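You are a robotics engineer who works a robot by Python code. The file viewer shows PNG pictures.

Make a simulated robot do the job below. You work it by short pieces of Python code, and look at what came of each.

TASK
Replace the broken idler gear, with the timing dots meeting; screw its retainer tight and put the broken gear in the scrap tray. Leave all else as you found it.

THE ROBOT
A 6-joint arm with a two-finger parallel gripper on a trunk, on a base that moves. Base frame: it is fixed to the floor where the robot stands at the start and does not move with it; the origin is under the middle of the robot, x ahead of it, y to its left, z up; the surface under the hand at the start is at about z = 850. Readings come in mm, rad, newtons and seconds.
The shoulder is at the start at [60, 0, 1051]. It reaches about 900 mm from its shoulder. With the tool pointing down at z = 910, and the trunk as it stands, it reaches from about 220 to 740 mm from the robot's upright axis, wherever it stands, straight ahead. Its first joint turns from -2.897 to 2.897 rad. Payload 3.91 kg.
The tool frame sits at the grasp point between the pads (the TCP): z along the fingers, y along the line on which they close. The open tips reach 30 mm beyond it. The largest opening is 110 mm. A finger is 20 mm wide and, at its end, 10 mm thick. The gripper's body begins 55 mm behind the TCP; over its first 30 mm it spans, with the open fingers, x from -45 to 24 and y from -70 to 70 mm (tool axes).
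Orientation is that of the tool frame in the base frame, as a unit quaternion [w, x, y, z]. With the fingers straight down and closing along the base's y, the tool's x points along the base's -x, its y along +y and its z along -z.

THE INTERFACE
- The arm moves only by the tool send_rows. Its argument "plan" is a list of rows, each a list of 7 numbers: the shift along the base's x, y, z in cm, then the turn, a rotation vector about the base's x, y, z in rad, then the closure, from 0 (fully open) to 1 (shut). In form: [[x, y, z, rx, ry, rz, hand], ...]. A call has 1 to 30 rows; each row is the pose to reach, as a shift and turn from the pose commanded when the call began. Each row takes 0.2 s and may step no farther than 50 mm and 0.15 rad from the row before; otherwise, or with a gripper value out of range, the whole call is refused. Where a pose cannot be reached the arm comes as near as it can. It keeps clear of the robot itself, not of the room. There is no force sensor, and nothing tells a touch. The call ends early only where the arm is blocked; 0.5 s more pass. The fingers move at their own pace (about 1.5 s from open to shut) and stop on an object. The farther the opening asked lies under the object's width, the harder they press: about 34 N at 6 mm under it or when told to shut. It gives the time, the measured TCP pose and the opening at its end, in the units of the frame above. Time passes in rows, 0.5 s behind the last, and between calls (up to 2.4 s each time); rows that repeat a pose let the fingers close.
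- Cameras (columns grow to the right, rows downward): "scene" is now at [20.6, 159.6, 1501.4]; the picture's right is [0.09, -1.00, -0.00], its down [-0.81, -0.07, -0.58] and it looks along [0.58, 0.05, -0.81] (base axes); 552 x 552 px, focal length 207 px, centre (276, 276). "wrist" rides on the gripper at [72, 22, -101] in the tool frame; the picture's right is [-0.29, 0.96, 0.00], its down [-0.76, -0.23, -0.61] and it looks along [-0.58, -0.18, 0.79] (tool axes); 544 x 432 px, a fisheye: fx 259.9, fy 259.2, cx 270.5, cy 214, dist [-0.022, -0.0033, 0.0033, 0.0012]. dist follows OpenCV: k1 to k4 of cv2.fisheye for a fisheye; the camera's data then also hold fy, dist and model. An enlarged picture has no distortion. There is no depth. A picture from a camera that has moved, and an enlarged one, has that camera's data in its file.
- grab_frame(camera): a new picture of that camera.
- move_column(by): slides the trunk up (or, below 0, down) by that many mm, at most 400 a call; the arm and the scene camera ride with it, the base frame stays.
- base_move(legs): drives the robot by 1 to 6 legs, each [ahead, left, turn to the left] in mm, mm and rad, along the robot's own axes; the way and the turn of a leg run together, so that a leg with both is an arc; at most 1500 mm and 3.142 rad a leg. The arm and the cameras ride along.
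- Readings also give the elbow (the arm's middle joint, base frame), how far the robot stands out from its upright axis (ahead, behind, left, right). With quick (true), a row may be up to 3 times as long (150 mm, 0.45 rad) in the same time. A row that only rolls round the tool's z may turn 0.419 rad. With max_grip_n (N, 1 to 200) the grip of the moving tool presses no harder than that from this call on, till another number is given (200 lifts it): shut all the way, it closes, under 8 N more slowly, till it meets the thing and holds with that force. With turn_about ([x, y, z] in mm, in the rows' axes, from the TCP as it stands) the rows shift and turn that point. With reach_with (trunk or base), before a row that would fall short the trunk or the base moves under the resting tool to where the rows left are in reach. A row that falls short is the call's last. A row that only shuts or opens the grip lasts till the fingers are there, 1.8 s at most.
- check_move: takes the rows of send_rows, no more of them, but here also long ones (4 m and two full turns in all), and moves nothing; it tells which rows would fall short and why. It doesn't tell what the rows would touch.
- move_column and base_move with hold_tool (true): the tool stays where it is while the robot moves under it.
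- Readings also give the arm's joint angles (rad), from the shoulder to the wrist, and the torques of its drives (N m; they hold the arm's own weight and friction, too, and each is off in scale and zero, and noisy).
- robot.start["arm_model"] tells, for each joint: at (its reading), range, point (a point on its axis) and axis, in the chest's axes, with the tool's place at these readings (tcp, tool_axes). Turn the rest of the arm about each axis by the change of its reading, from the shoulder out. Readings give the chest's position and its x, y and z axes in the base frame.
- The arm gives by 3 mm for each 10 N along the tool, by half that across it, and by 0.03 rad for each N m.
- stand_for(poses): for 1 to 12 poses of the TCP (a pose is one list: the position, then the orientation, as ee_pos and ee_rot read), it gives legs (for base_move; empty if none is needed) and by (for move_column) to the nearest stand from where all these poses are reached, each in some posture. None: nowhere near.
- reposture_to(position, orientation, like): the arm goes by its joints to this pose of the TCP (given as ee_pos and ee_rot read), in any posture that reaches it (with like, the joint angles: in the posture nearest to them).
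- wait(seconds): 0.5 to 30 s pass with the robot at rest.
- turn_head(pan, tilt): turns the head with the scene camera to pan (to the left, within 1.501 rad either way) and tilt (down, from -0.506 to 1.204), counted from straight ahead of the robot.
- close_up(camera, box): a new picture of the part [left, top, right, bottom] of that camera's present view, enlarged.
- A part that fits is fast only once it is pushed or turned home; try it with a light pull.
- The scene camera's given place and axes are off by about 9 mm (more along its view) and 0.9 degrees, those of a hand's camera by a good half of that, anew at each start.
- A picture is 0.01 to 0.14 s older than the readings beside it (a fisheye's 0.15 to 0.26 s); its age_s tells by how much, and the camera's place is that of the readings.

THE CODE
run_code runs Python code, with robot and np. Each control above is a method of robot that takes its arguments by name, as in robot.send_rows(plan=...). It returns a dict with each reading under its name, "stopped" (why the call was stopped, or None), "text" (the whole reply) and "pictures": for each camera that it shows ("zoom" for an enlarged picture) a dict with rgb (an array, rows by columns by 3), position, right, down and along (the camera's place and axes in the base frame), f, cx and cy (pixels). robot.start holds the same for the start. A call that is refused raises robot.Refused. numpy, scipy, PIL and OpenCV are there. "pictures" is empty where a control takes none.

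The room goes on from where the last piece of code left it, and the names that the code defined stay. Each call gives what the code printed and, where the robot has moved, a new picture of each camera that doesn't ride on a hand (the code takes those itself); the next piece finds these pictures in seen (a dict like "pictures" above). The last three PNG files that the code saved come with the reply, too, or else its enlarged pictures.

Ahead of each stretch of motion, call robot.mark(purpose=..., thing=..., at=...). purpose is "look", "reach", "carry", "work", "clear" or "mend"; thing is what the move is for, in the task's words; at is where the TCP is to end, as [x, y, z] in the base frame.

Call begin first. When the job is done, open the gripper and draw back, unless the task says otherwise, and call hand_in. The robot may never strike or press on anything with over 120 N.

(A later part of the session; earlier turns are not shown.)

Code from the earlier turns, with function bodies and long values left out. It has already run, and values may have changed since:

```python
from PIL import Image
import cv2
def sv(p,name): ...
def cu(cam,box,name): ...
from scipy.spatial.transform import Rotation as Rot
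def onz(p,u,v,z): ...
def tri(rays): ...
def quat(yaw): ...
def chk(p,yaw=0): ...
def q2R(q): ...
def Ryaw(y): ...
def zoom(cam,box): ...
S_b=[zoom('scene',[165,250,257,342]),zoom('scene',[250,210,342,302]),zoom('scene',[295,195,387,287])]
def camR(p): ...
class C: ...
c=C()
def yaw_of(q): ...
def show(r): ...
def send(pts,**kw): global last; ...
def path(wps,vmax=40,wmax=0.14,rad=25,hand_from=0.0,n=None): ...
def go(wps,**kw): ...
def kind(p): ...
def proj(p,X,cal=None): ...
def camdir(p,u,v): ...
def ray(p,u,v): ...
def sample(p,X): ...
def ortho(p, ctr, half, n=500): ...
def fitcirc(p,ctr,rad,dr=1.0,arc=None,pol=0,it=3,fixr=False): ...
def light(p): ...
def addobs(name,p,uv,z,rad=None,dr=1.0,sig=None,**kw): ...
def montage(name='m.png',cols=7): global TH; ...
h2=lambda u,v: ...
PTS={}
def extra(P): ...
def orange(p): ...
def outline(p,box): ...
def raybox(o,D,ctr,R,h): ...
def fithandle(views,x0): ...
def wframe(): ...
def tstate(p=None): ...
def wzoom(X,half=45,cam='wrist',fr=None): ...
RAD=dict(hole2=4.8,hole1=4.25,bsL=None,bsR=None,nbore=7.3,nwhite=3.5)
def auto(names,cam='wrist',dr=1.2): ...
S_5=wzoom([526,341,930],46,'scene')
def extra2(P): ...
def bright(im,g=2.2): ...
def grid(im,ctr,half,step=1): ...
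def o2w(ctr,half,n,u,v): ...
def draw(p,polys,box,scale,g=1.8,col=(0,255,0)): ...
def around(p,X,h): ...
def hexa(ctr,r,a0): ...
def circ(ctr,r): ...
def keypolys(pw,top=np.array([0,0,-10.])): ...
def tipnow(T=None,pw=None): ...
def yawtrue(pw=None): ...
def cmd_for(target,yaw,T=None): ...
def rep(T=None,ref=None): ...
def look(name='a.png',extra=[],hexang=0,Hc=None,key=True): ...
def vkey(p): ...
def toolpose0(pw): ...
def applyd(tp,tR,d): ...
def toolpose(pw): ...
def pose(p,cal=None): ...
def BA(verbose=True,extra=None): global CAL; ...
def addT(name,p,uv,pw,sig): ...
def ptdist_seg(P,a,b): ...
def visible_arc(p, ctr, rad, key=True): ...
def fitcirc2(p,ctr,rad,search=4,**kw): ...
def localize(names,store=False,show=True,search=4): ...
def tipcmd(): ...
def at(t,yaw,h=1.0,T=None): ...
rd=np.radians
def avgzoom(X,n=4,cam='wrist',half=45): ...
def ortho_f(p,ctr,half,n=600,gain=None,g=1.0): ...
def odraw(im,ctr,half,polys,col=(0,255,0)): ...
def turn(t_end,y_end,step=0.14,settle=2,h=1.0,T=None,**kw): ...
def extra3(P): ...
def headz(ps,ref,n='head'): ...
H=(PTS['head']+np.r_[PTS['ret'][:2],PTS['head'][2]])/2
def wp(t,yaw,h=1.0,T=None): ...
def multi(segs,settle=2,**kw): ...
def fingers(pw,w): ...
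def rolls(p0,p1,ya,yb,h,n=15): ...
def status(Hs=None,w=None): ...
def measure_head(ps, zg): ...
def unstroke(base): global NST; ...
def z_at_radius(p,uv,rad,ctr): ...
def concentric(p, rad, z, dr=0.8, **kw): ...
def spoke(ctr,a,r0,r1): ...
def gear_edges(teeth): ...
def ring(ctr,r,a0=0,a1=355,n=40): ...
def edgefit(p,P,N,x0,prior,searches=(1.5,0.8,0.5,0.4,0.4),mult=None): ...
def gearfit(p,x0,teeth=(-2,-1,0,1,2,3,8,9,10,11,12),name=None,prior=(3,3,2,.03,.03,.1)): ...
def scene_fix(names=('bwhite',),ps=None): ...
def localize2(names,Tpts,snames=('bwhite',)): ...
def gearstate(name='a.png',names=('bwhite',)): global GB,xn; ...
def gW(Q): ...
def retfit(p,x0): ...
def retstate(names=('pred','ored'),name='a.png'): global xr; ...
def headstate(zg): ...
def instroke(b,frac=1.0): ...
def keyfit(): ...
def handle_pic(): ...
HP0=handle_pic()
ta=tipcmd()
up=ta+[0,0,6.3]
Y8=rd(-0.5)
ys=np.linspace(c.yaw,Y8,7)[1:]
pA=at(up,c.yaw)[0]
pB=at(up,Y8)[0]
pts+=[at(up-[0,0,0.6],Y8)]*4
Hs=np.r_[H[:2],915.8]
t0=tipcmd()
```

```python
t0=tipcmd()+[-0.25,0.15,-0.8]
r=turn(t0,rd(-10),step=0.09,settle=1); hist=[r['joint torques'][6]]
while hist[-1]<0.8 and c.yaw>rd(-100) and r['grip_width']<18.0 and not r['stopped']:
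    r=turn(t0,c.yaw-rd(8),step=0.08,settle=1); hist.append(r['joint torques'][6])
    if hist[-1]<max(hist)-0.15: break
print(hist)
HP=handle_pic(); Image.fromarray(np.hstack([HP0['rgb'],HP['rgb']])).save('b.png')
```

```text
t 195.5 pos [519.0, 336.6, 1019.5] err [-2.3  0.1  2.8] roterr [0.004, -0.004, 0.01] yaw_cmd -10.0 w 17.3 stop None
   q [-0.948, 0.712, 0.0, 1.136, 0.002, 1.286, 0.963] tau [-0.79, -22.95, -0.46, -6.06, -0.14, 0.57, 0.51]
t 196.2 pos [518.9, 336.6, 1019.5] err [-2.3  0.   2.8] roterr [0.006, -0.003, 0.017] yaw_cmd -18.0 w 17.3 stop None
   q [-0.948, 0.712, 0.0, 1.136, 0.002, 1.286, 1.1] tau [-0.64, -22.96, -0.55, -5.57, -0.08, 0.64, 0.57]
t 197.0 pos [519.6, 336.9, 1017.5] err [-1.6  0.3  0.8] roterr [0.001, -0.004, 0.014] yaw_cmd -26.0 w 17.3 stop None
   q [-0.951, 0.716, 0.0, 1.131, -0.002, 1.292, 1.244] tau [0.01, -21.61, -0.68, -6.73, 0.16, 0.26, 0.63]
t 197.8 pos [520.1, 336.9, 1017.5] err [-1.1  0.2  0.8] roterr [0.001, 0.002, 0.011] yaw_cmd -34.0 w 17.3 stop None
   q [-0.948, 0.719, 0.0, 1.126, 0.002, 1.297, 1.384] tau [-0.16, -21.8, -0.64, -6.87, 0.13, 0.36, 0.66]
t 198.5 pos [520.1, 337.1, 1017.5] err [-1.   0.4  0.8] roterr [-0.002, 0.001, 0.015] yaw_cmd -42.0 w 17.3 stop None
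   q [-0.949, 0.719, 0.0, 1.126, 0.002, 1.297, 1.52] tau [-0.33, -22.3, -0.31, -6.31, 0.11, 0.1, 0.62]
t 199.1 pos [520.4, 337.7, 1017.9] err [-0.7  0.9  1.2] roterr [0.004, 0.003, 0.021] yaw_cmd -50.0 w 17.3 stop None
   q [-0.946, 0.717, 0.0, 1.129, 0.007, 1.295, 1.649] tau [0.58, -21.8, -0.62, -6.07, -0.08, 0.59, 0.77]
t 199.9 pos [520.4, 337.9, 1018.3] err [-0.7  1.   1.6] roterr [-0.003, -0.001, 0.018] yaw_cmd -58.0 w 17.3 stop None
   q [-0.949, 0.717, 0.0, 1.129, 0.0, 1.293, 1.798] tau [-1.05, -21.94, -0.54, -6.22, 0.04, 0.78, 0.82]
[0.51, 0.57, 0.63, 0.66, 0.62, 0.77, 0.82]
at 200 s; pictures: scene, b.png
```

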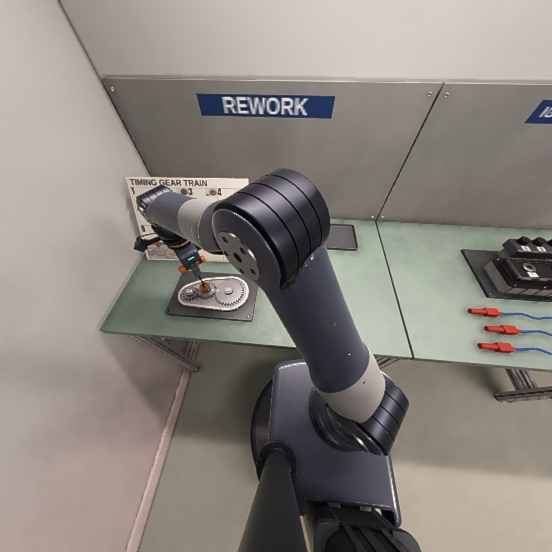

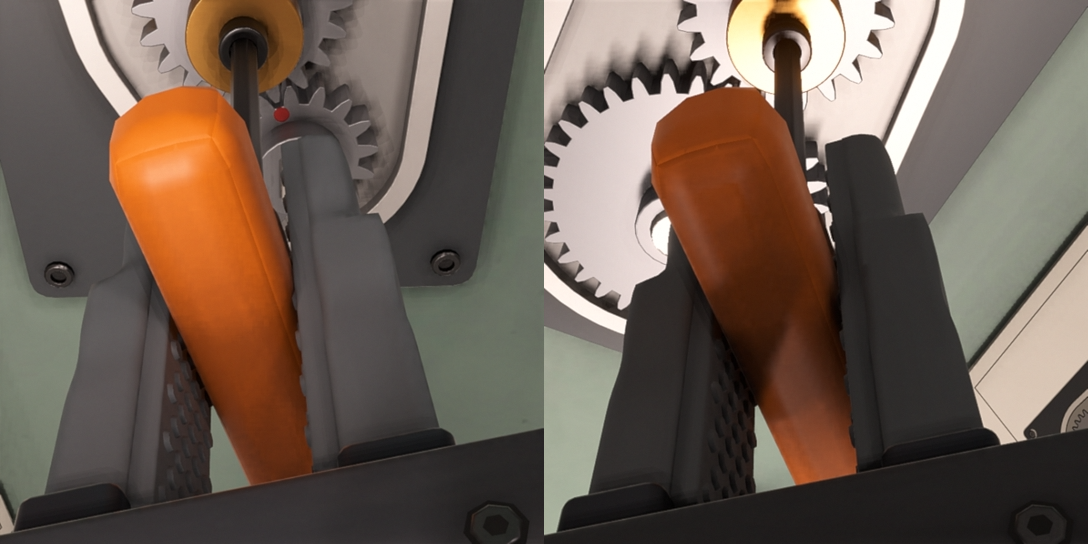

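```python
robot.mark(purpose='clear',thing='hex key out of the screw',at=[519,337,1040])
ta=tipcmd(); yr=c.yaw+rd(4.5)
r=send([at(ta+[0,0,1.0],c.yaw+rd(2.5)),at(ta+[0,0,2.0],yr),at(ta+[0,0,6],yr),at(ta+[0,0,14],yr)])
robot.mark(purpose='carry',thing='hex key back to its block',at=[591,37,958])
Yk=rd(-104.9); OFF=np.array([-2.1,-0.9,0.2]); h1=PTS['hole1']
r=multi([lambda:path([at(ta+[0,0,26],yr),wp([h1[0],h1[1],935],Yk),wp(h1+[0,0,8],Yk)],rad=30,vmax=38),[wp(h1+[0,0,4],Yk)]],settle=5)
localize(['hole2','hole1']); rep(ref=h1)
pw=wzoom(h1); ps=wzoom(h1,46,'scene'); P=keypolys(pw)+[circ(h1,4.25)]
Image.fromarray(np.hstack([draw(pw,P,around(pw,h1,70),4.5),draw(ps,P,around(ps,h1,35),9)])).save('a.png')
```

```text
t 200.9 pos [520.9, 337.9, 1018.4] err [ -0.2   1.1 -12.3] roterr [-0.006, 0.005, 0.003] yaw_cmd -53.5 w 17.3 stop None
   q [-0.949, 0.714, 0.0, 1.129, 0.002, 1.304, 1.735] tau [-0.92, -46.81, -0.18, -18.27, 0.13, 0.53, 0.17]
rows 18
t 204.5 pos [592.9, 39.6, 990.1] err [-0.1  1.3  1.2] roterr [-0.006, 0.001, 0.003] yaw_cmd -104.9 w 17.4 stop None
   q [-0.339, 0.552, 0.0, 1.496, -0.003, 1.091, 2.025] tau [-1.11, -19.76, -0.36, -7.32, -0.01, 0.04, 0.07]
   hole2 r 4.83 q 0.17 REJ;   hole1 r 4.25 q 0.05 ok;
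   d [ 0.91 -0.49  0.   -0.21 -0.37  0.01] res [0.01]
tip-ref [0.97 0.51 4.46] | tip-cmdtip [-1.13 -0.39  0.66] | rot err mrad [-4.3 -1.3 -0.3]
at 205 s; pictures: scene, a.png
```

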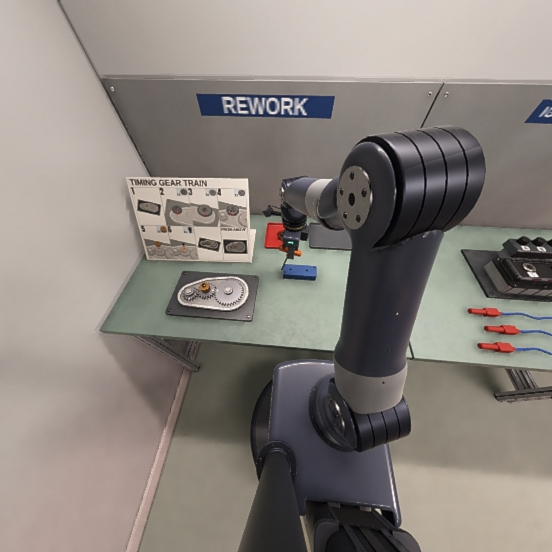

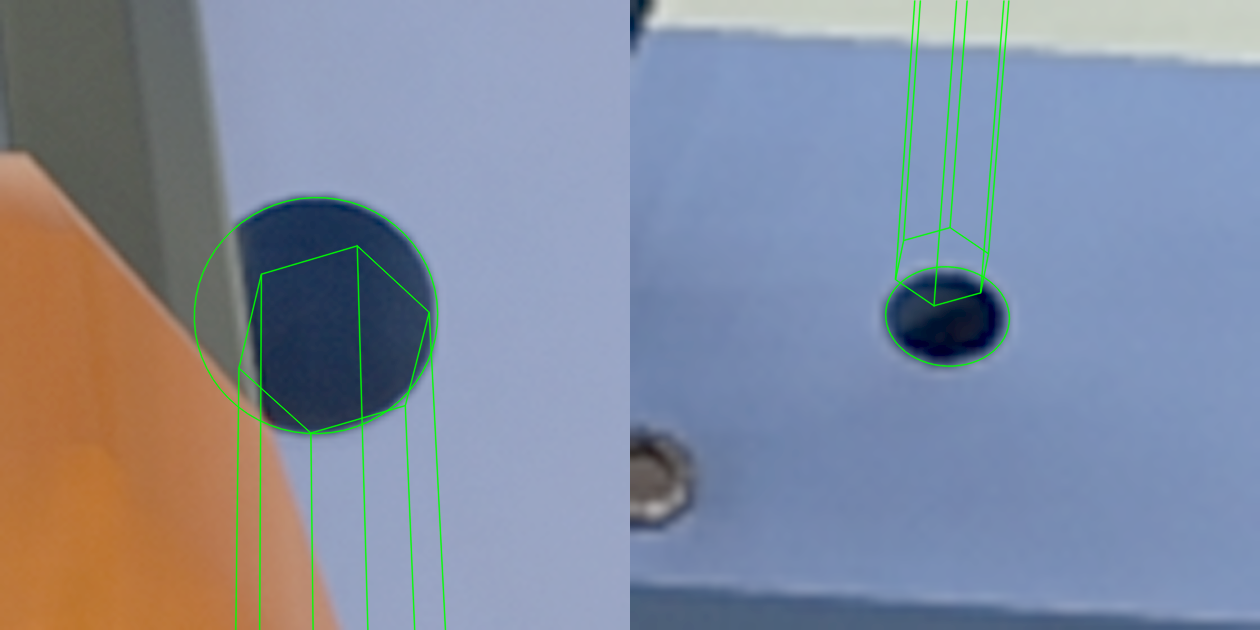

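```python
Wk=zoom('wrist',[170,70,370,290]); Sk=wzoom([591,45,935],46,'scene')
Image.fromarray(np.hstack([cv2.resize(Wk['rgb'],(800,800),interpolation=cv2.INTER_CUBIC),cv2.resize(Sk['rgb'],(800,800),interpolation=cv2.INTER_CUBIC)])).save('a.png')
ps=scene_fix(('bwhite','pred'))
Image.fromarray(draw(ps,[circ(H,6.4),circ(PTS['ret'],15.9)]+[circ(PTS[n],RAD[n]) for n in('pred','ored','owhite','bwhite')],around(ps,H-[0,0,20],130),4,1.3)).save('b.png')
print(measure_head(ps,916.0), measure_head(S_5,916.0), measure_head(S_b[0],916.0))
print({k:v for k,v in Wk.items() if k!='rgb'},Wk['rgb'].shape)
```

```text
(np.float64(915.8520767723952), np.float64(0.05325905893657623)) (np.float64(915.840869092373), np.float64(0.04676383337336887)) (np.float64(915.8827541617228), np.float64(0.04018837584251367))
{'position': array([ 630.1,  103.3, 1090.7]), 'right': array([ 0.85, -0.53,  0.  ]), 'down': array([-0.42, -0.67,  0.61]), 'along': array([-0.32, -0.52, -0.79]), 'f': 549.4, 'cx': 273.2, 'cy': 367.6, 'age_s': 0.202} (544, 544, 3)
at 205 s; pictures: a.png, b.png
```

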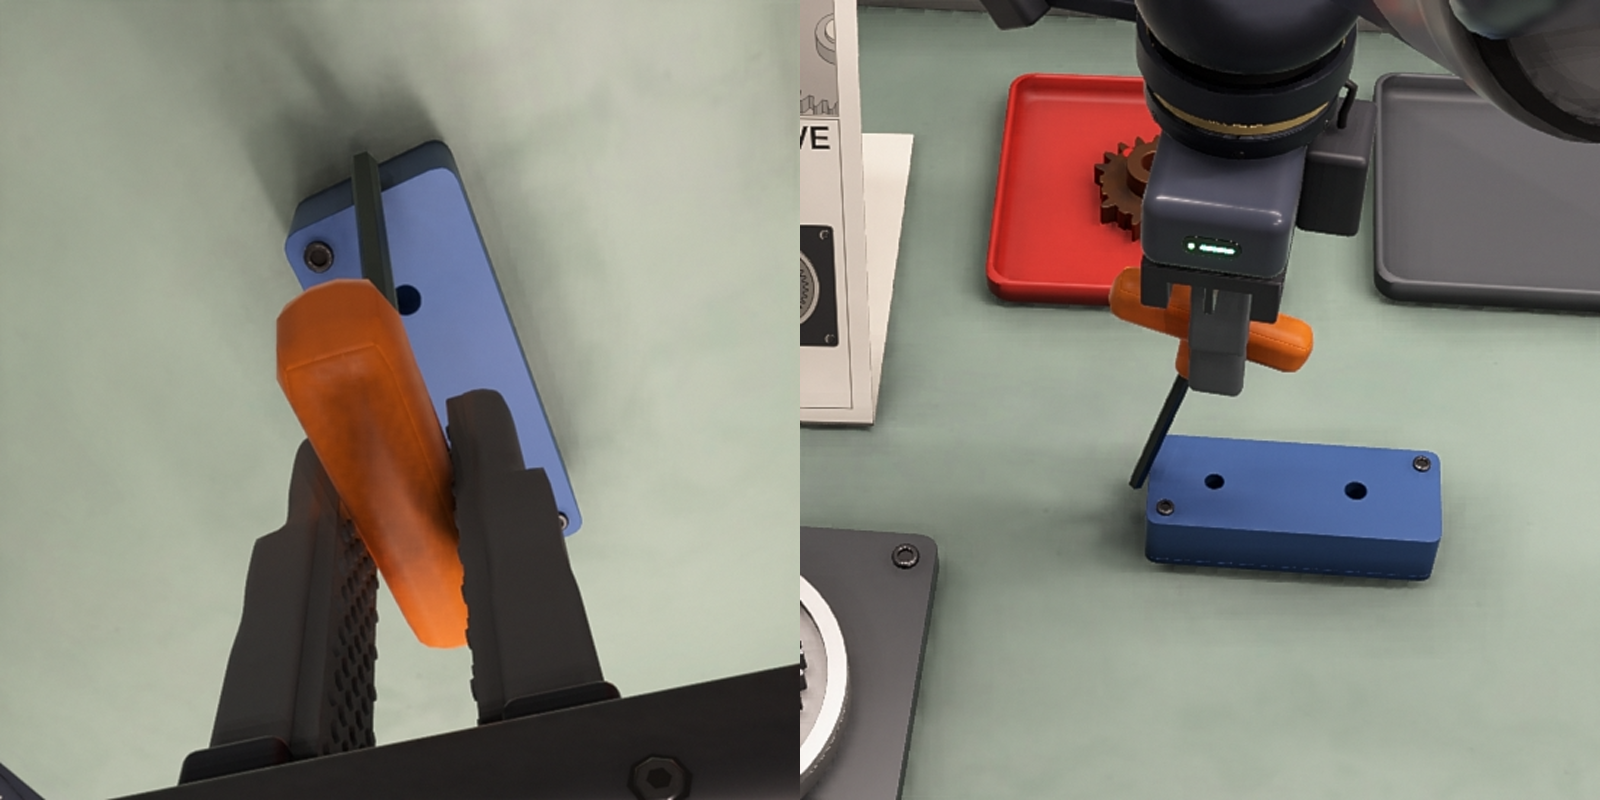

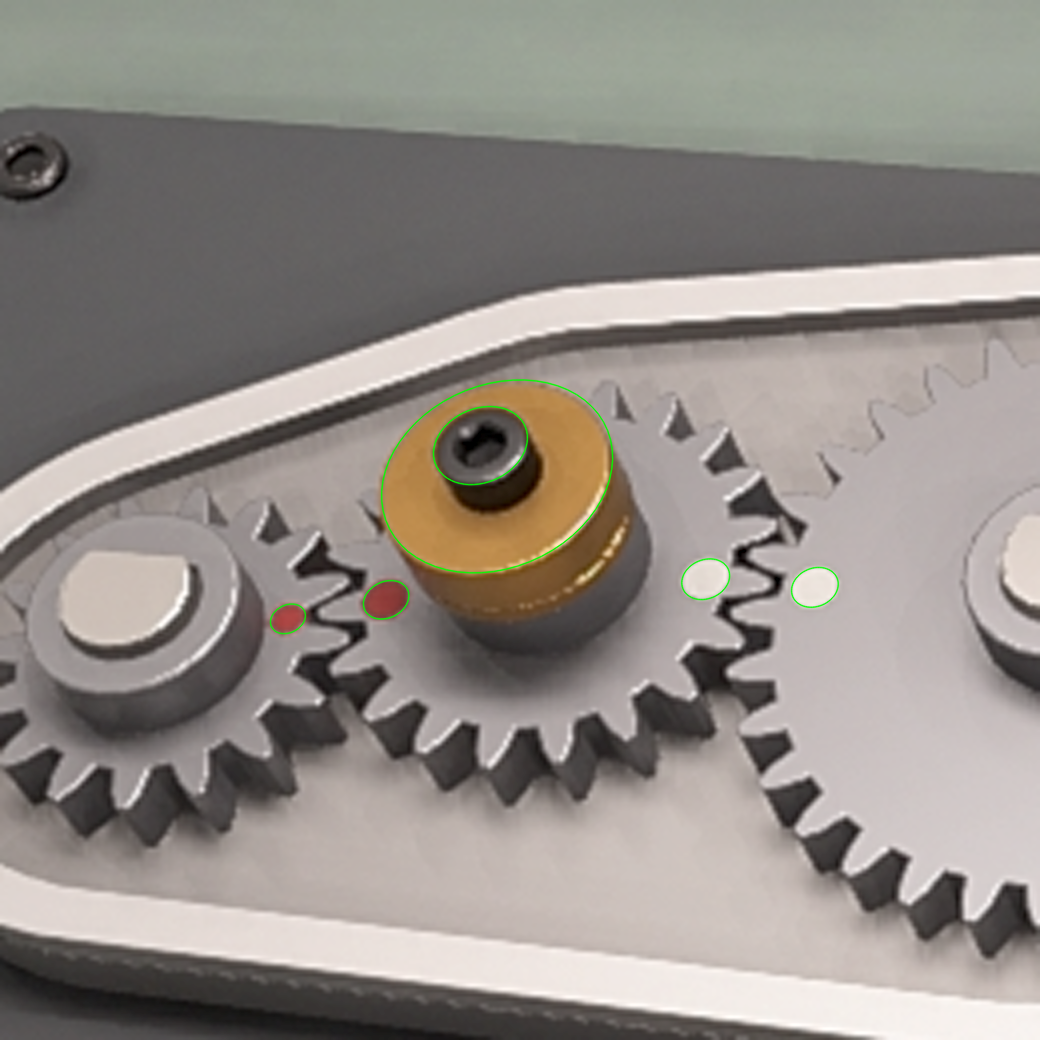

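```python
fr=localize(['hole1'],show=False); ps=Sk; scene_fix(('hole2','hole1'),Sk)
kw=544/800; ks=552/800
tipw,res=tri([ray(Wk,366*kw,162*kw),ray(Sk,336*ks,482*ks)]); print(tipw,res)
def plane(p,a,b):
    o,d1=ray(p,*a); _,d2=ray(p,*b); n=np.cross(d1,d2); return n/np.linalg.norm(n)
n1=plane(Wk,(366*kw,162*kw),(377*kw,278*kw)); n2=plane(Sk,(336*ks,482*ks),(382*ks,380*ks))
ax=np.cross(n1,n2); ax/=np.linalg.norm(ax); ax*=np.sign(ax[2]); print('axis',ax,np.degrees(np.arccos(ax[2])))
tp,tR=toolpose(Wk); KT=tR.T@(tipw-tp); KA=tR.T@ax; print('in tool',KT,KA,'handle centre',KT+KA*117.5)
def keylines(pw,KT,KA,L=60):
    tp,tR=toolpose(pw); ey=np.array([0,1.,0]); ey-=KA*(KA@ey); ey/=np.linalg.norm(ey); ex=np.cross(ey,-KA)
    a=np.arange(7)*np.pi/3; Hx=KT+3.4*(np.cos(a)[:,None]*ey+np.sin(a)[:,None]*ex)
    return [tp+Hx@tR.T]+[tp+np.array([v,v+KA*L])@tR.T for v in Hx[:6]]
pz=wzoom(tipw+ax*25,45); P=keylines(pz,KT,KA)
Image.fromarray(np.hstack([draw(pz,P,(122,22,422,522),2),draw(Sk,P,(200,240,300,365),8)])).save('a.png')
```

```text
[599.78  69.94 869.98] [np.float64(0.10851642604226557), np.float64(0.10851642604226011)]
axis [-0.06 -0.22  0.97] 13.47765874749639
in tool [ 33.04  -0.64 119.42] [-0.24  0.   -0.97] handle centre [ 5.22 -0.6   5.26]
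at 205 s; pictures: a.png
```

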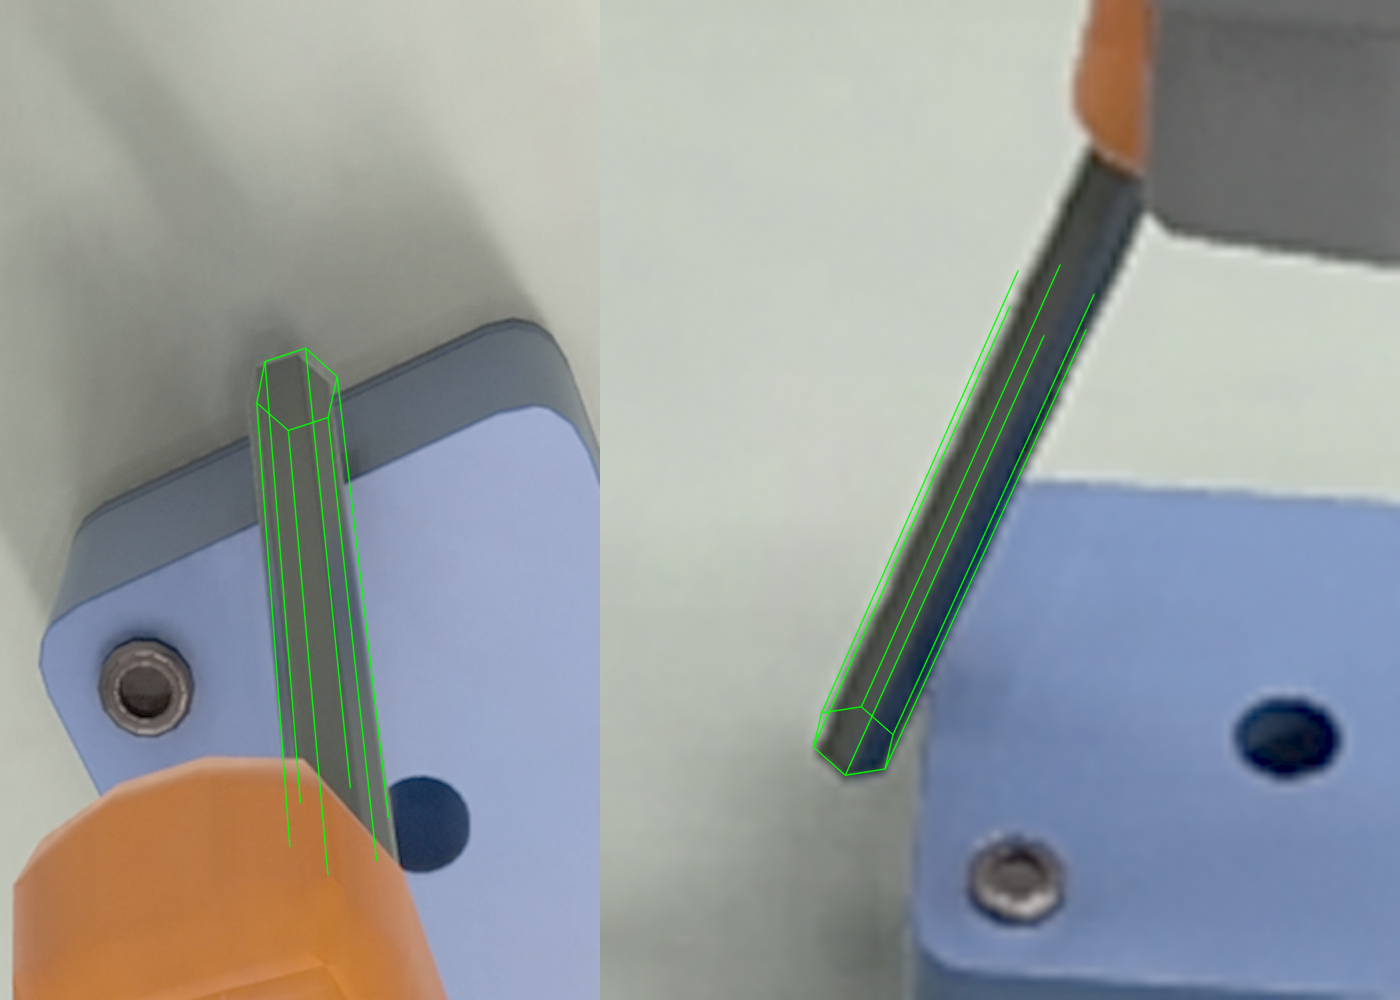

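```python
robot.mark(purpose='mend',thing='hex key, tilted in the fingers: straighten over its hole',at=[591,37,1008])
c.R=Ryaw(c.yaw)
def send6(pts,**kw):
    rows=[[float(v) for v in [*((np.array(p)-c.pos)/10),*(R*c.R.inv()).as_rotvec(),h]] for p,R,h in pts]
    r=robot.send_rows(plan=rows,**kw); c.pos=np.array(pts[-1][0],float); c.R=pts[-1][1]; c.hand=pts[-1][2]
    print('t',r['t'],'pos',r['ee_pos'],'err',np.round(np.array(r['ee_pos'])-c.pos,1),'roterr',np.round((q2R(r['ee_rot'])*c.R.inv()).as_rotvec(),3).tolist(),'w',r['grip_width'],'stop',r['stopped'],'\n   tau',r['joint torques'])
    return r
a=c.R.apply(KA); v=np.cross(a,[0,0,1]); rv=v/np.linalg.norm(v)*np.arcsin(np.linalg.norm(v)); print(rv)
Rs=c.R; tipc=c.pos+Rs.apply(KT); OFF=tipw-tipc; print('off',OFF)
goal=h1+[0,0,6]-np.array([-1.6,-0.3,0.4])
pts=[(c.pos+[0.3,1.5,6],Rs,1),(c.pos+[0.5,2,15],Rs,1)]
t1=tipc+[0.5,2,21]
for s,z in ((0.08,0),(0.3,2),(0.6,2),(0.85,1),(1,0.5)):
    R=Rot.from_rotvec(rv*s)*Rs; t=t1+(goal-t1)*s+[0,0,z+3*(1-s)*s*4*0.5]; pts.append((t-R.apply(KT),R,1))
R=Rot.from_rotvec(rv)*Rs; pts+=[(goal-R.apply(KT),R,1)]*5
print(robot.check_move(plan=[[float(v) for v in [*((np.array(p)-c.pos)/10),*(R_*c.R.inv()).as_rotvec(),h]] for p,R_,h in pts])['text'])
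r=send6(pts)
def keystate():
    fr=localize(['hole1']); ps=scene_fix(('hole2',),wzoom(h1+[0,0,20],46,'scene')); tp,tR=toolpose(fr)
    print('tip - hole',tp+tR@KT-h1,'axis',tR@KA*1e3)
    pz=wzoom(h1+[0,0,15],45); P=keylines(pz,KT,KA)+[circ(h1,4.25)]
    Image.fromarray(np.hstack([draw(pz,P,around(pz,h1+[0,0,12],125),3.6),draw(ps,P,around(ps,h1+[0,0,28],50),9)])).save('a.png'); return pz,ps
pz,ps=keystate()
```

```text
[-0.23  0.06  0.  ]
off [-1.08 -0.47  0.53]
every row is in reach
t 207.0 pos [591.3, 33.0, 1008.8] err [-1.1 -0.5  0.2] roterr [0.001, -0.003, -0.003] w 17.4 stop None 
   tau [-1.28, -20.7, -0.39, -7.6, -0.13, 0.2, 0.07]
   hole1 r 4.32 q 0.05 ok;
   d [ 0.95  0.87 -0.19  0.41 -0.45 -0.01] res [0.01]
tip - hole [-0.12 -0.52  6.64] axis [ -4.05   2.63 999.99]
at 207 s; pictures: scene, a.png
```

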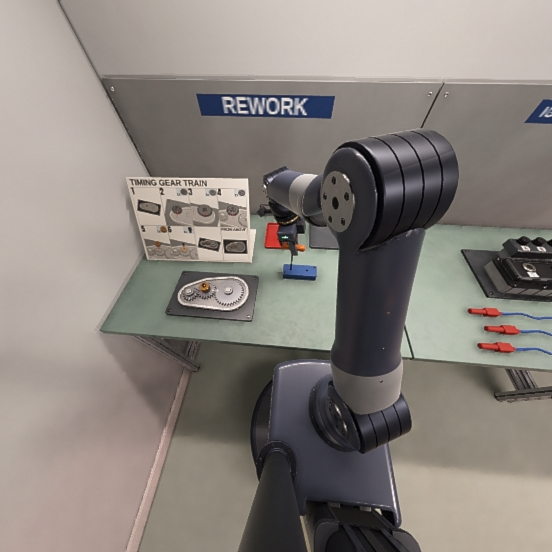

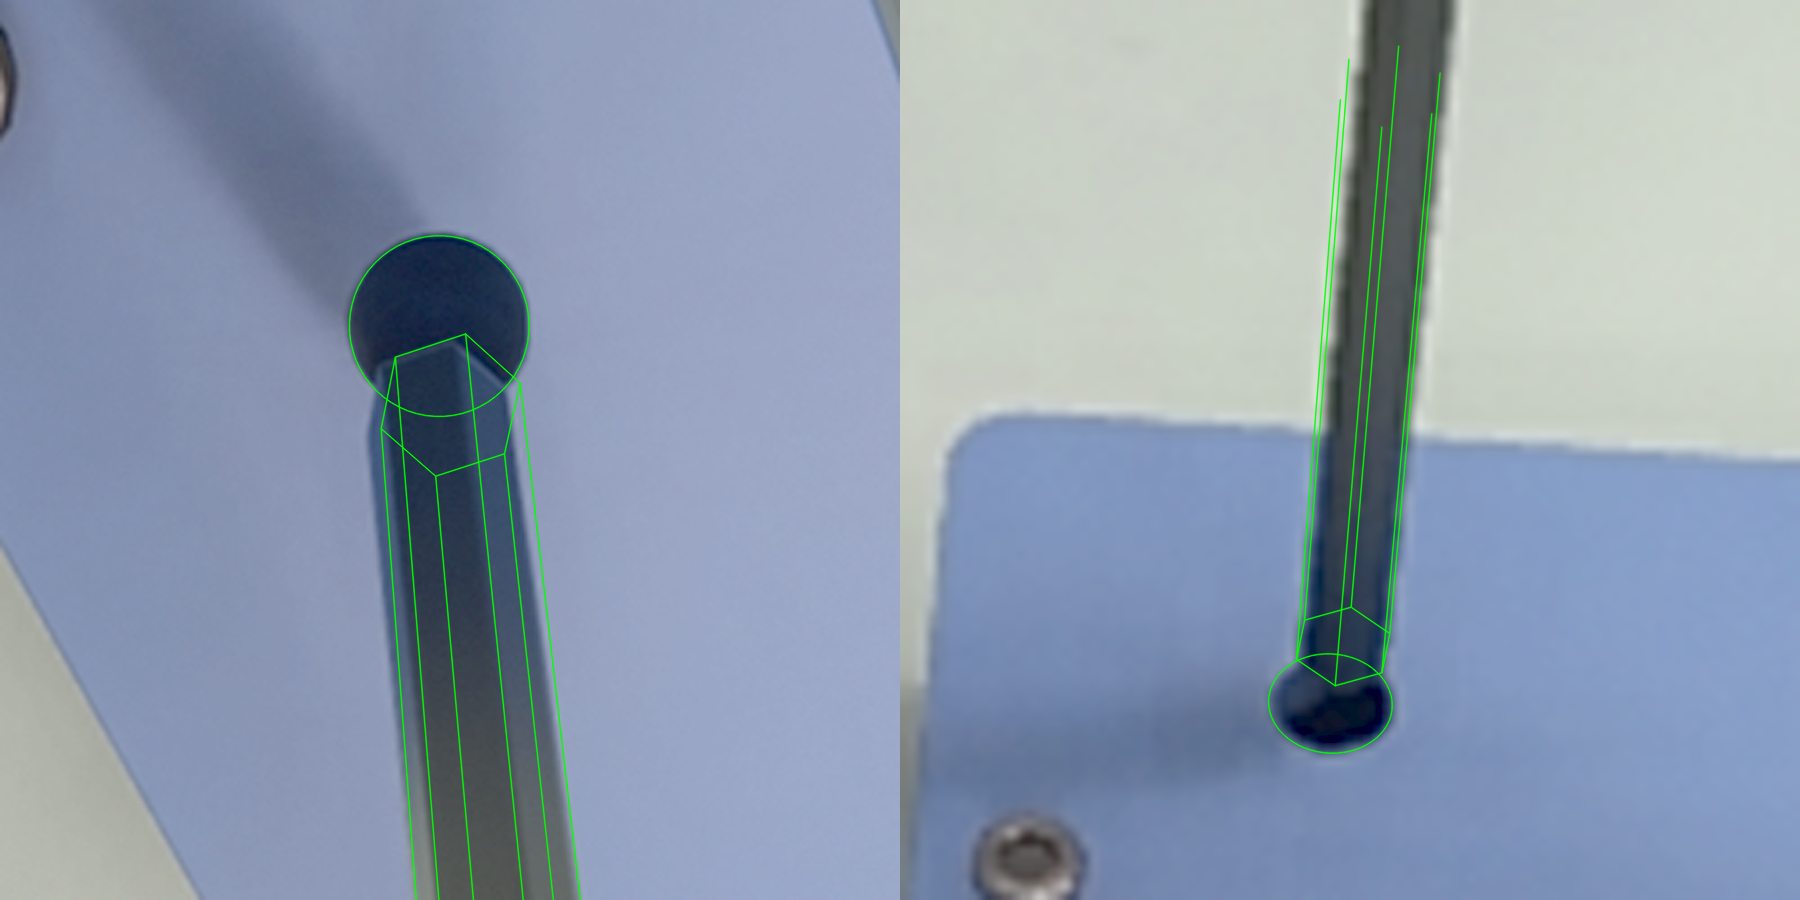

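```python
robot.mark(purpose='carry',thing='hex key into its hole',at=[591,33,975])
KT=KT+c.R.inv().apply([-0.7,0.05,0])
p=c.pos+[0.6,0.3,0]
r=send6([(p+[0,0,-z],c.R,1) for z in (2,4.5,7.5,10.5,12,12,12)])
pz,ps=keystate()
if r['ee_pos'][2]-c.pos[2]<2.5 and r['joint torques'][1]<-18.5:
    p=c.pos.copy()
    r=send6([(p+[0,0,-z],c.R,1) for z in (5,11,16,19.5,21,21,21)])
    pz,ps=keystate()
```

```text
t 208.5 pos [590.8, 33.1, 1000.0] err [-2.2 -0.7  3.4] roterr [0.001, -0.003, -0.003] w 17.4 stop None 
   tau [-1.32, -21.55, -0.53, -7.27, -0.11, 0.28, 0.04]
   hole1 r 4.39 q 0.06 ok;
   d [-0.57 -0.1   0.06 -0.04  0.26  0.01] res [0.]
tip - hole [-0.7  -0.07 -5.05] axis [ -3.72   1.66 999.99]
at 209 s; pictures: scene, a.png
```

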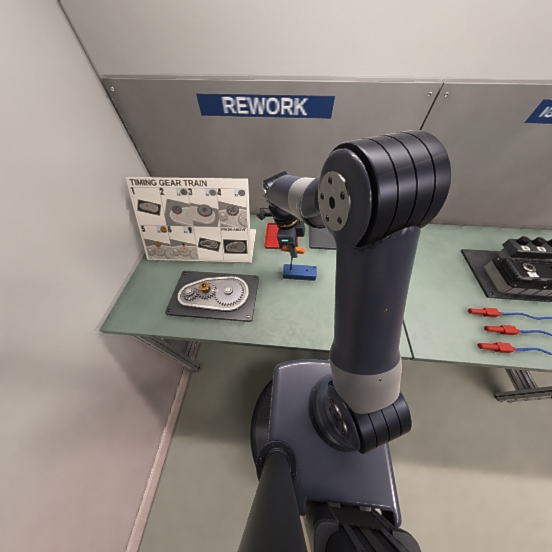

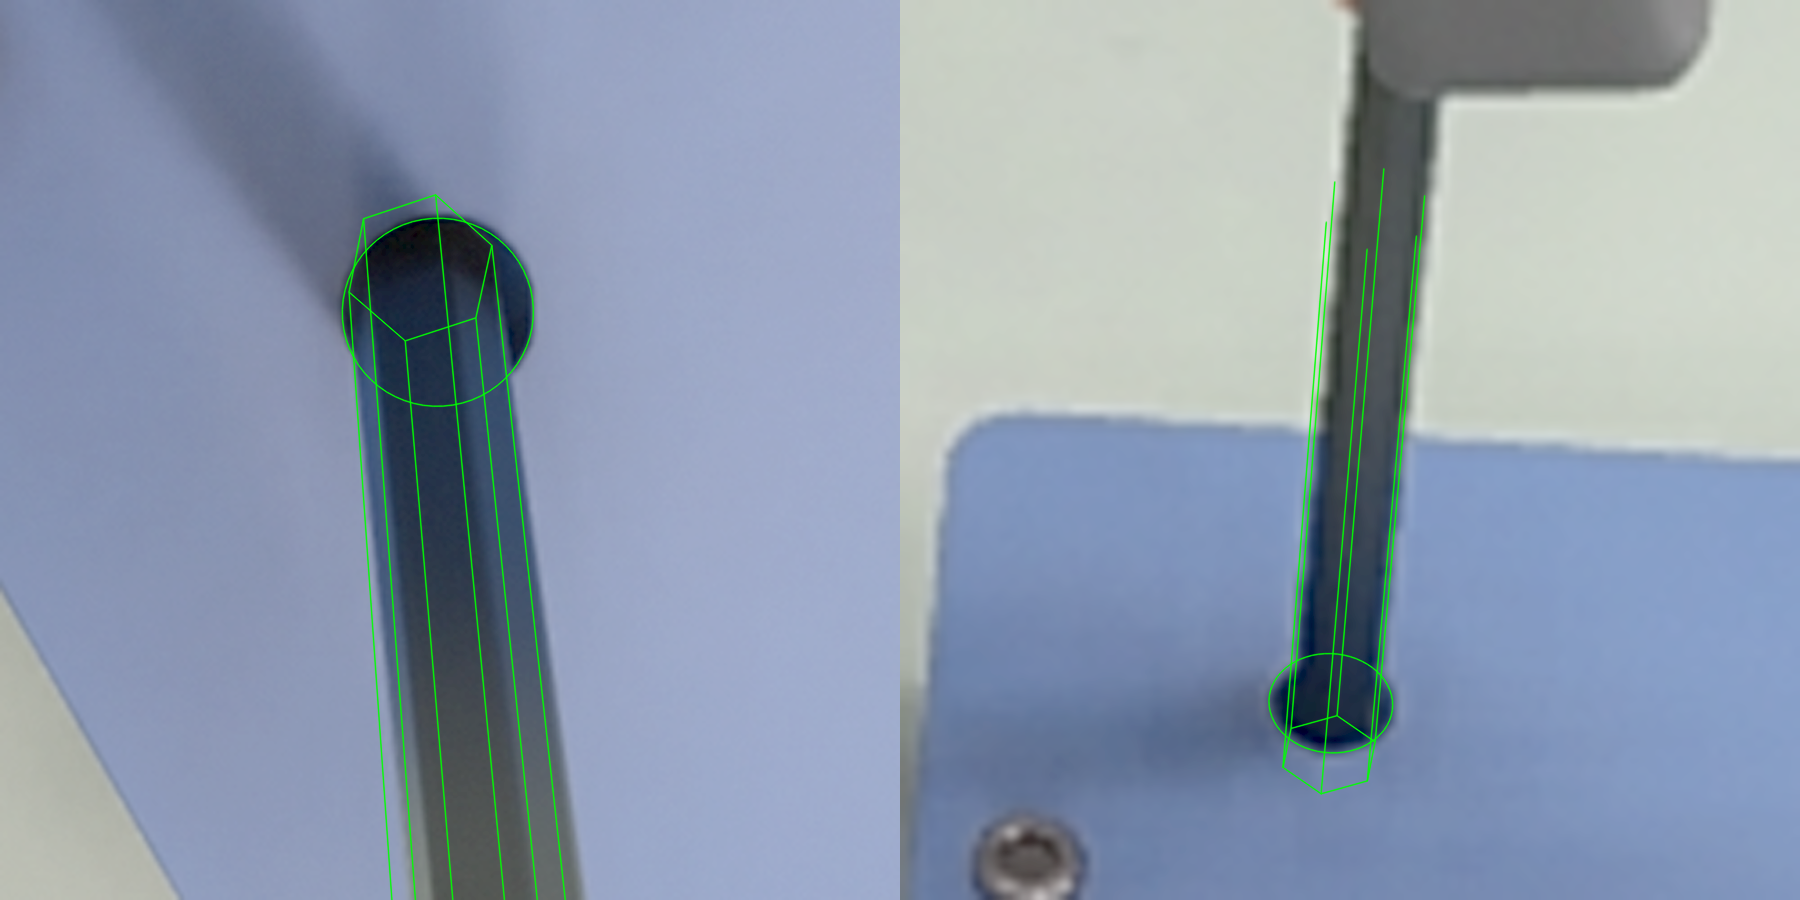

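```python
p=c.pos+[0.4,0.15,0]
r=send6([(p+[0,0,-z],c.R,1) for z in (4,10,15,19,21,21,21)])
pz,ps=keystate()
```

```text
t 210.0 pos [592.5, 35.4, 978.3] err [-0.9  1.4  2.7] roterr [0.001, -0.003, -0.003] w 17.4 stop None 
   tau [-1.02, -19.87, -0.34, -6.58, -0.09, 0.13, 0.03]
   hole1 r 4.34 q 0.05 ok;
   d [-0.16  0.26 -0.03  0.1   0.06  0.  ] res [0.]
tip - hole [ -0.04   0.17 -25.15] axis [ -2.98   2.1  999.99]
at 210 s; pictures: scene, a.png
```

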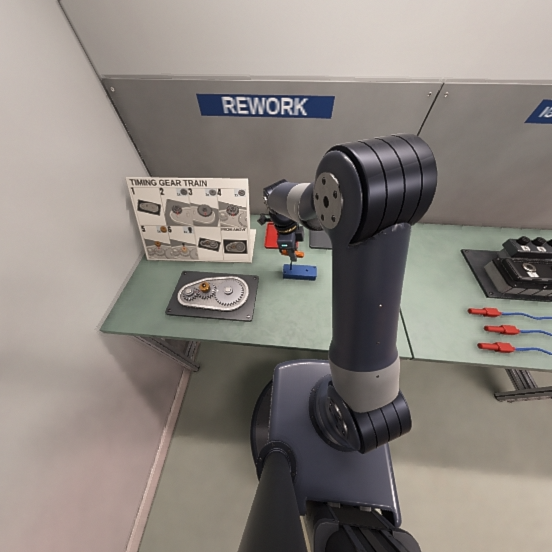

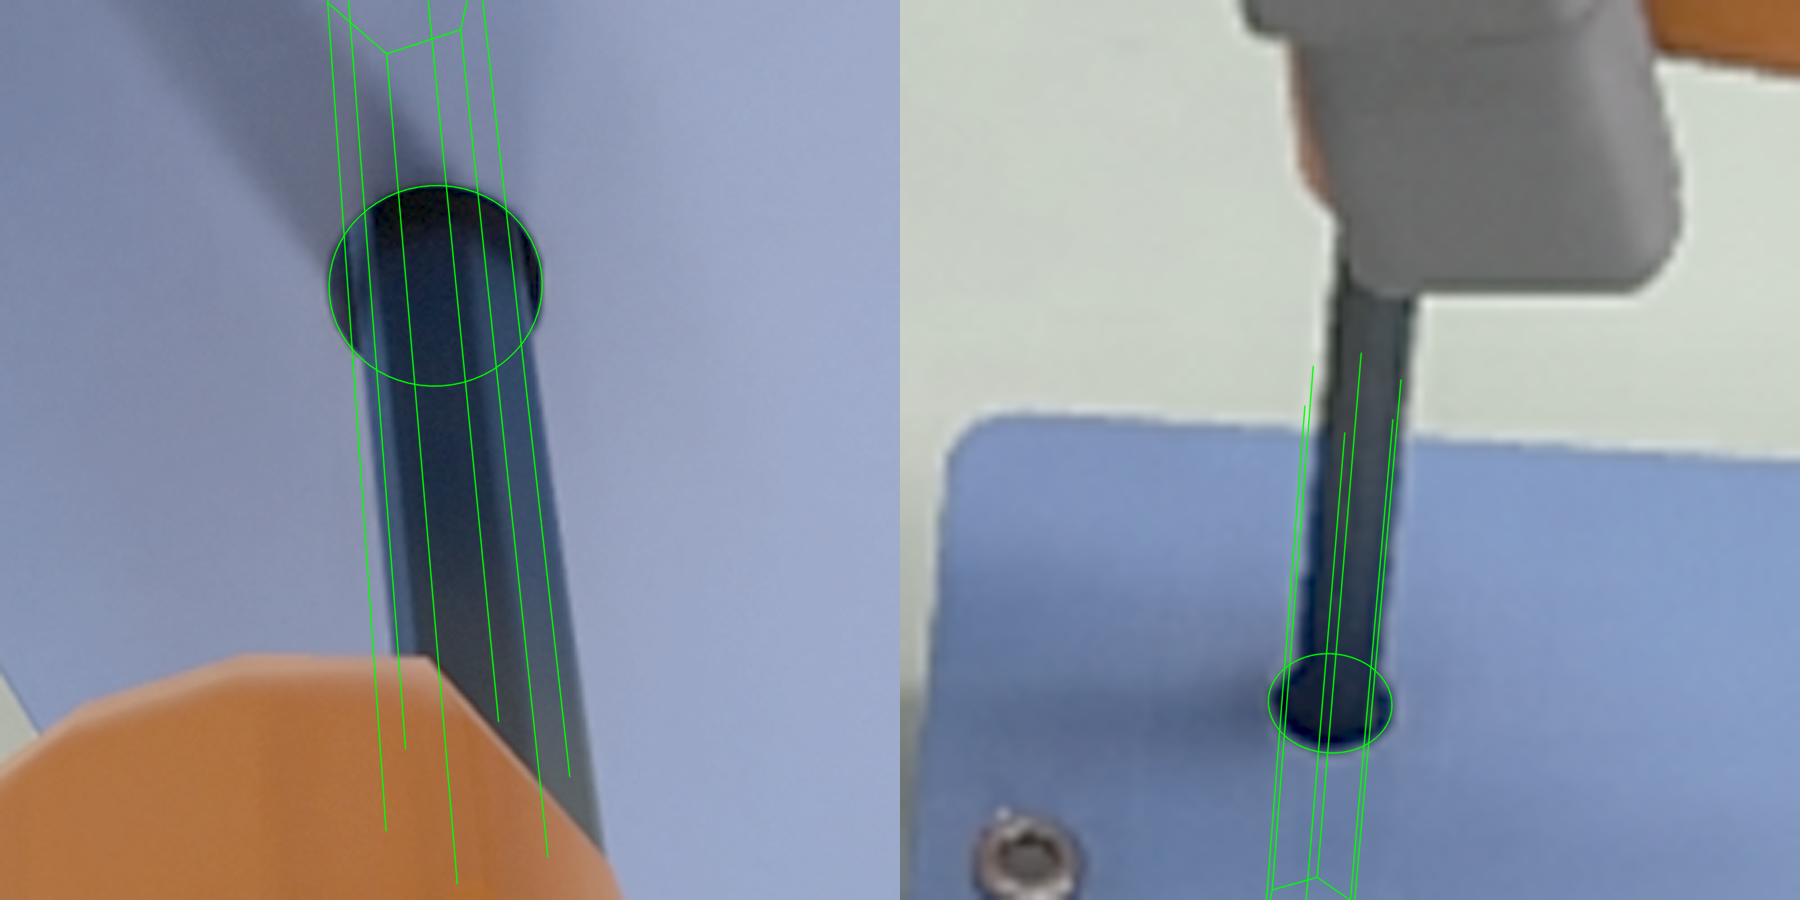

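```python
robot.mark(purpose='clear',thing='hex key',at=[560,-10,1090])
p=c.pos+[0,0,-1.5]; Rt=c.R; Rv=Ryaw(Yk); dv=(Rv*Rt.inv()).as_rotvec()
pts=[(p,Rt,1.0),(p,Rt,0.6)]
for d,s,h in (([0,0,12],0,.55),([0,0,38],0.1,.4),([-4,-6,68],.35,.25),([-14,-20,92],.65,.1),([-26,-36,108],.9,0),([-32,-44,114],1,0),([-32,-44,114],1,0)):
    pts.append((p+d,Rot.from_rotvec(dv*s)*Rt,h))
r=send6(pts)
S_end=[zoom('scene',[165,250,257,342]),zoom('scene',[250,210,342,302])]
Image.fromarray(np.vstack([np.hstack([S_b[0]['rgb'],S_b[1]['rgb']]),np.hstack([S_end[0]['rgb'],S_end[1]['rgb']])])).save('a.png')
ps=scene_fix(('bwhite','pred'))
print('head z',measure_head(ps,916.0))
for n in ('pred','ored','owhite','bwhite'): print(n,np.round(fitcirc2(ps,PTS[n],RAD[n],1.0)[0]-PTS[n],2))
C0=np.r_[H[:2],882.7]
Image.fromarray(np.hstack([ortho_f(ps,C0,55,700),ortho_f(avgzoom(H,4,'scene',23),H,8,700,1.8,1.3)])).save('b.png')
```

```text
t 212.6 pos [559.8, -9.7, 1090.8] err [-1.6  0.3  2.7] roterr [0.004, -0.002, 0.002] w 110.0 stop None 
   tau [-1.3, -15.23, -0.28, -8.39, 0.01, 0.14, 0.07]
head z (np.float64(915.7639531881864), np.float64(0.033351802920239315))
pred [-0.01  0.04  0.  ]
ored [-0.04 -0.04  0.  ]
owhite [ 0.15 -0.03  0.  ]
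bwhite [-0.01 -0.03  0.  ]
at 213 s; pictures: scene, a.png, b.png
```

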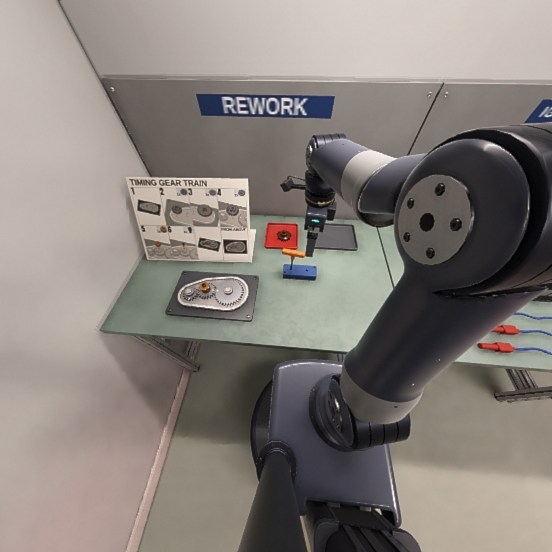

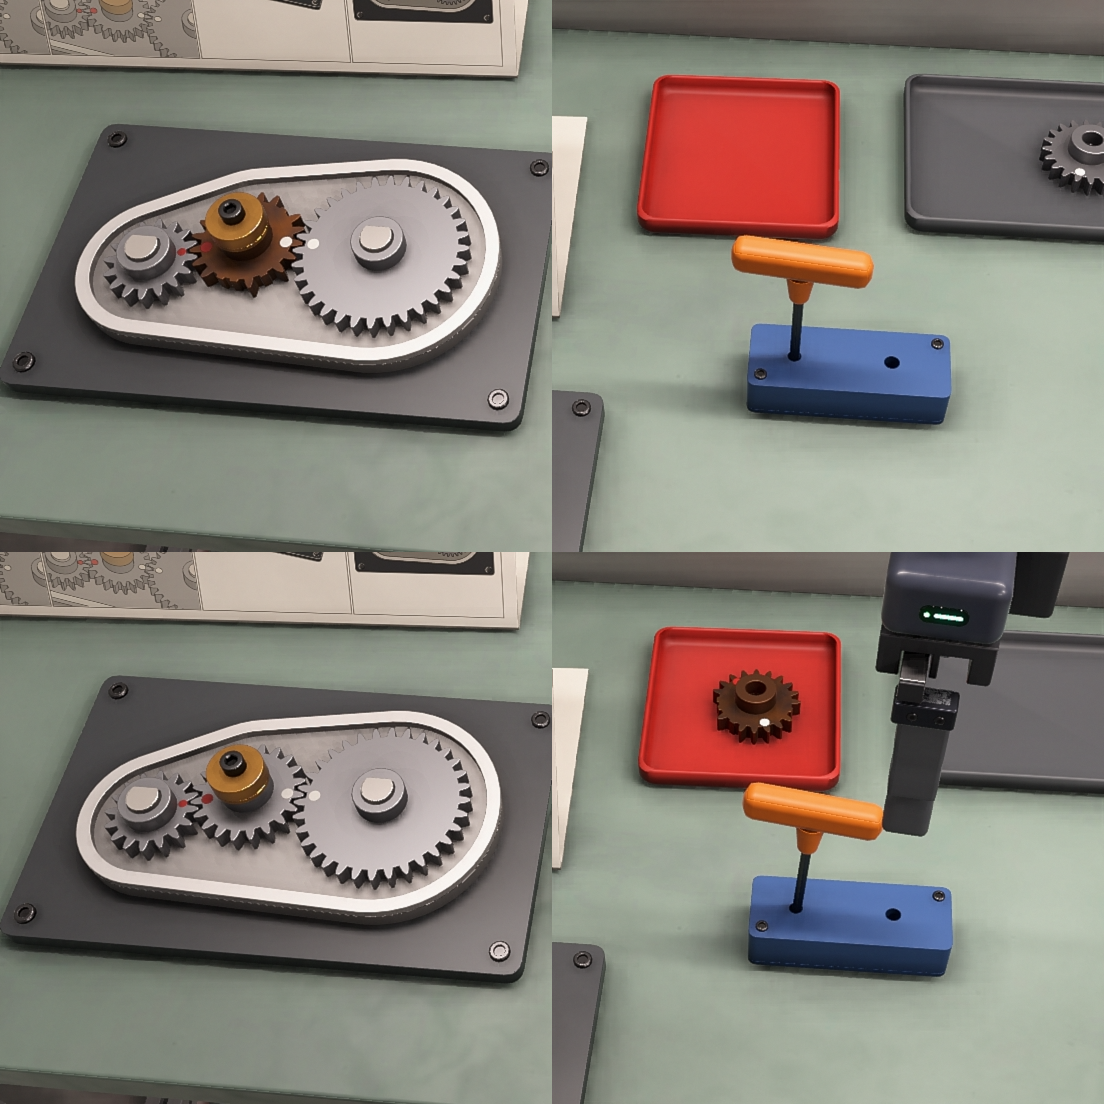

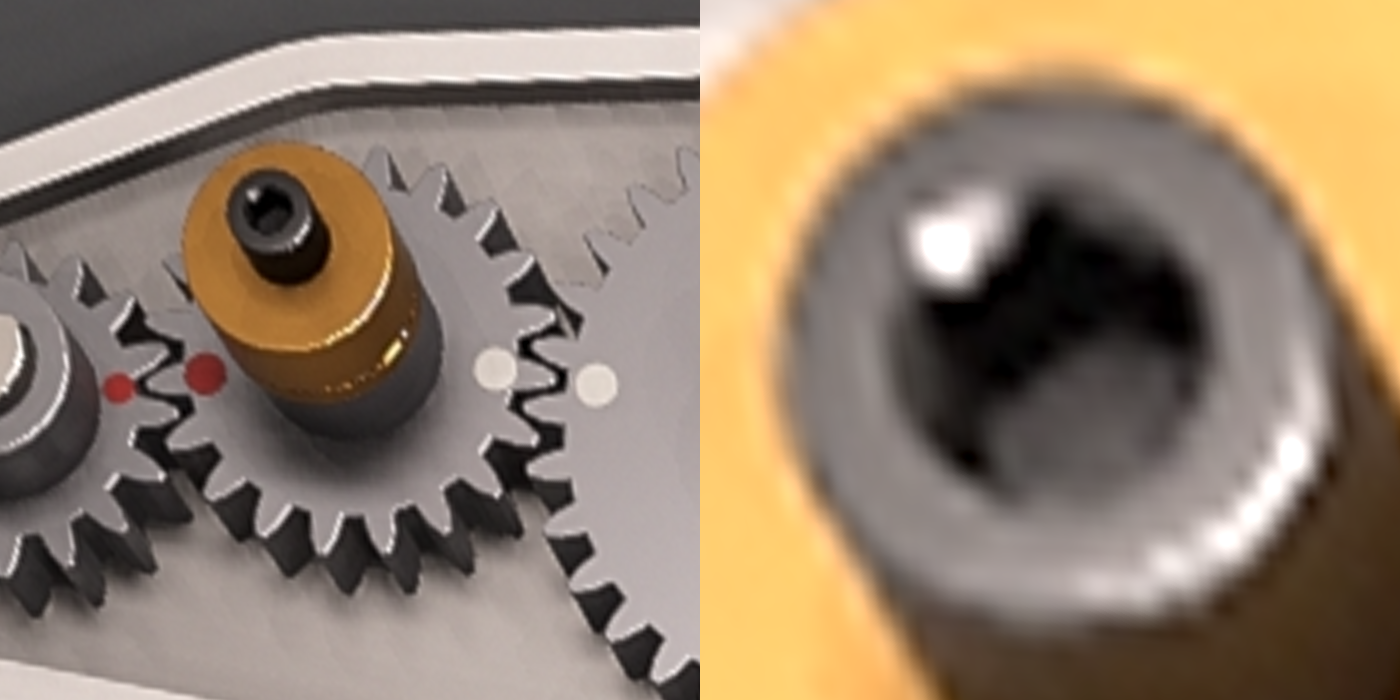

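Request:
hand_in()

```text
Handed in.
```

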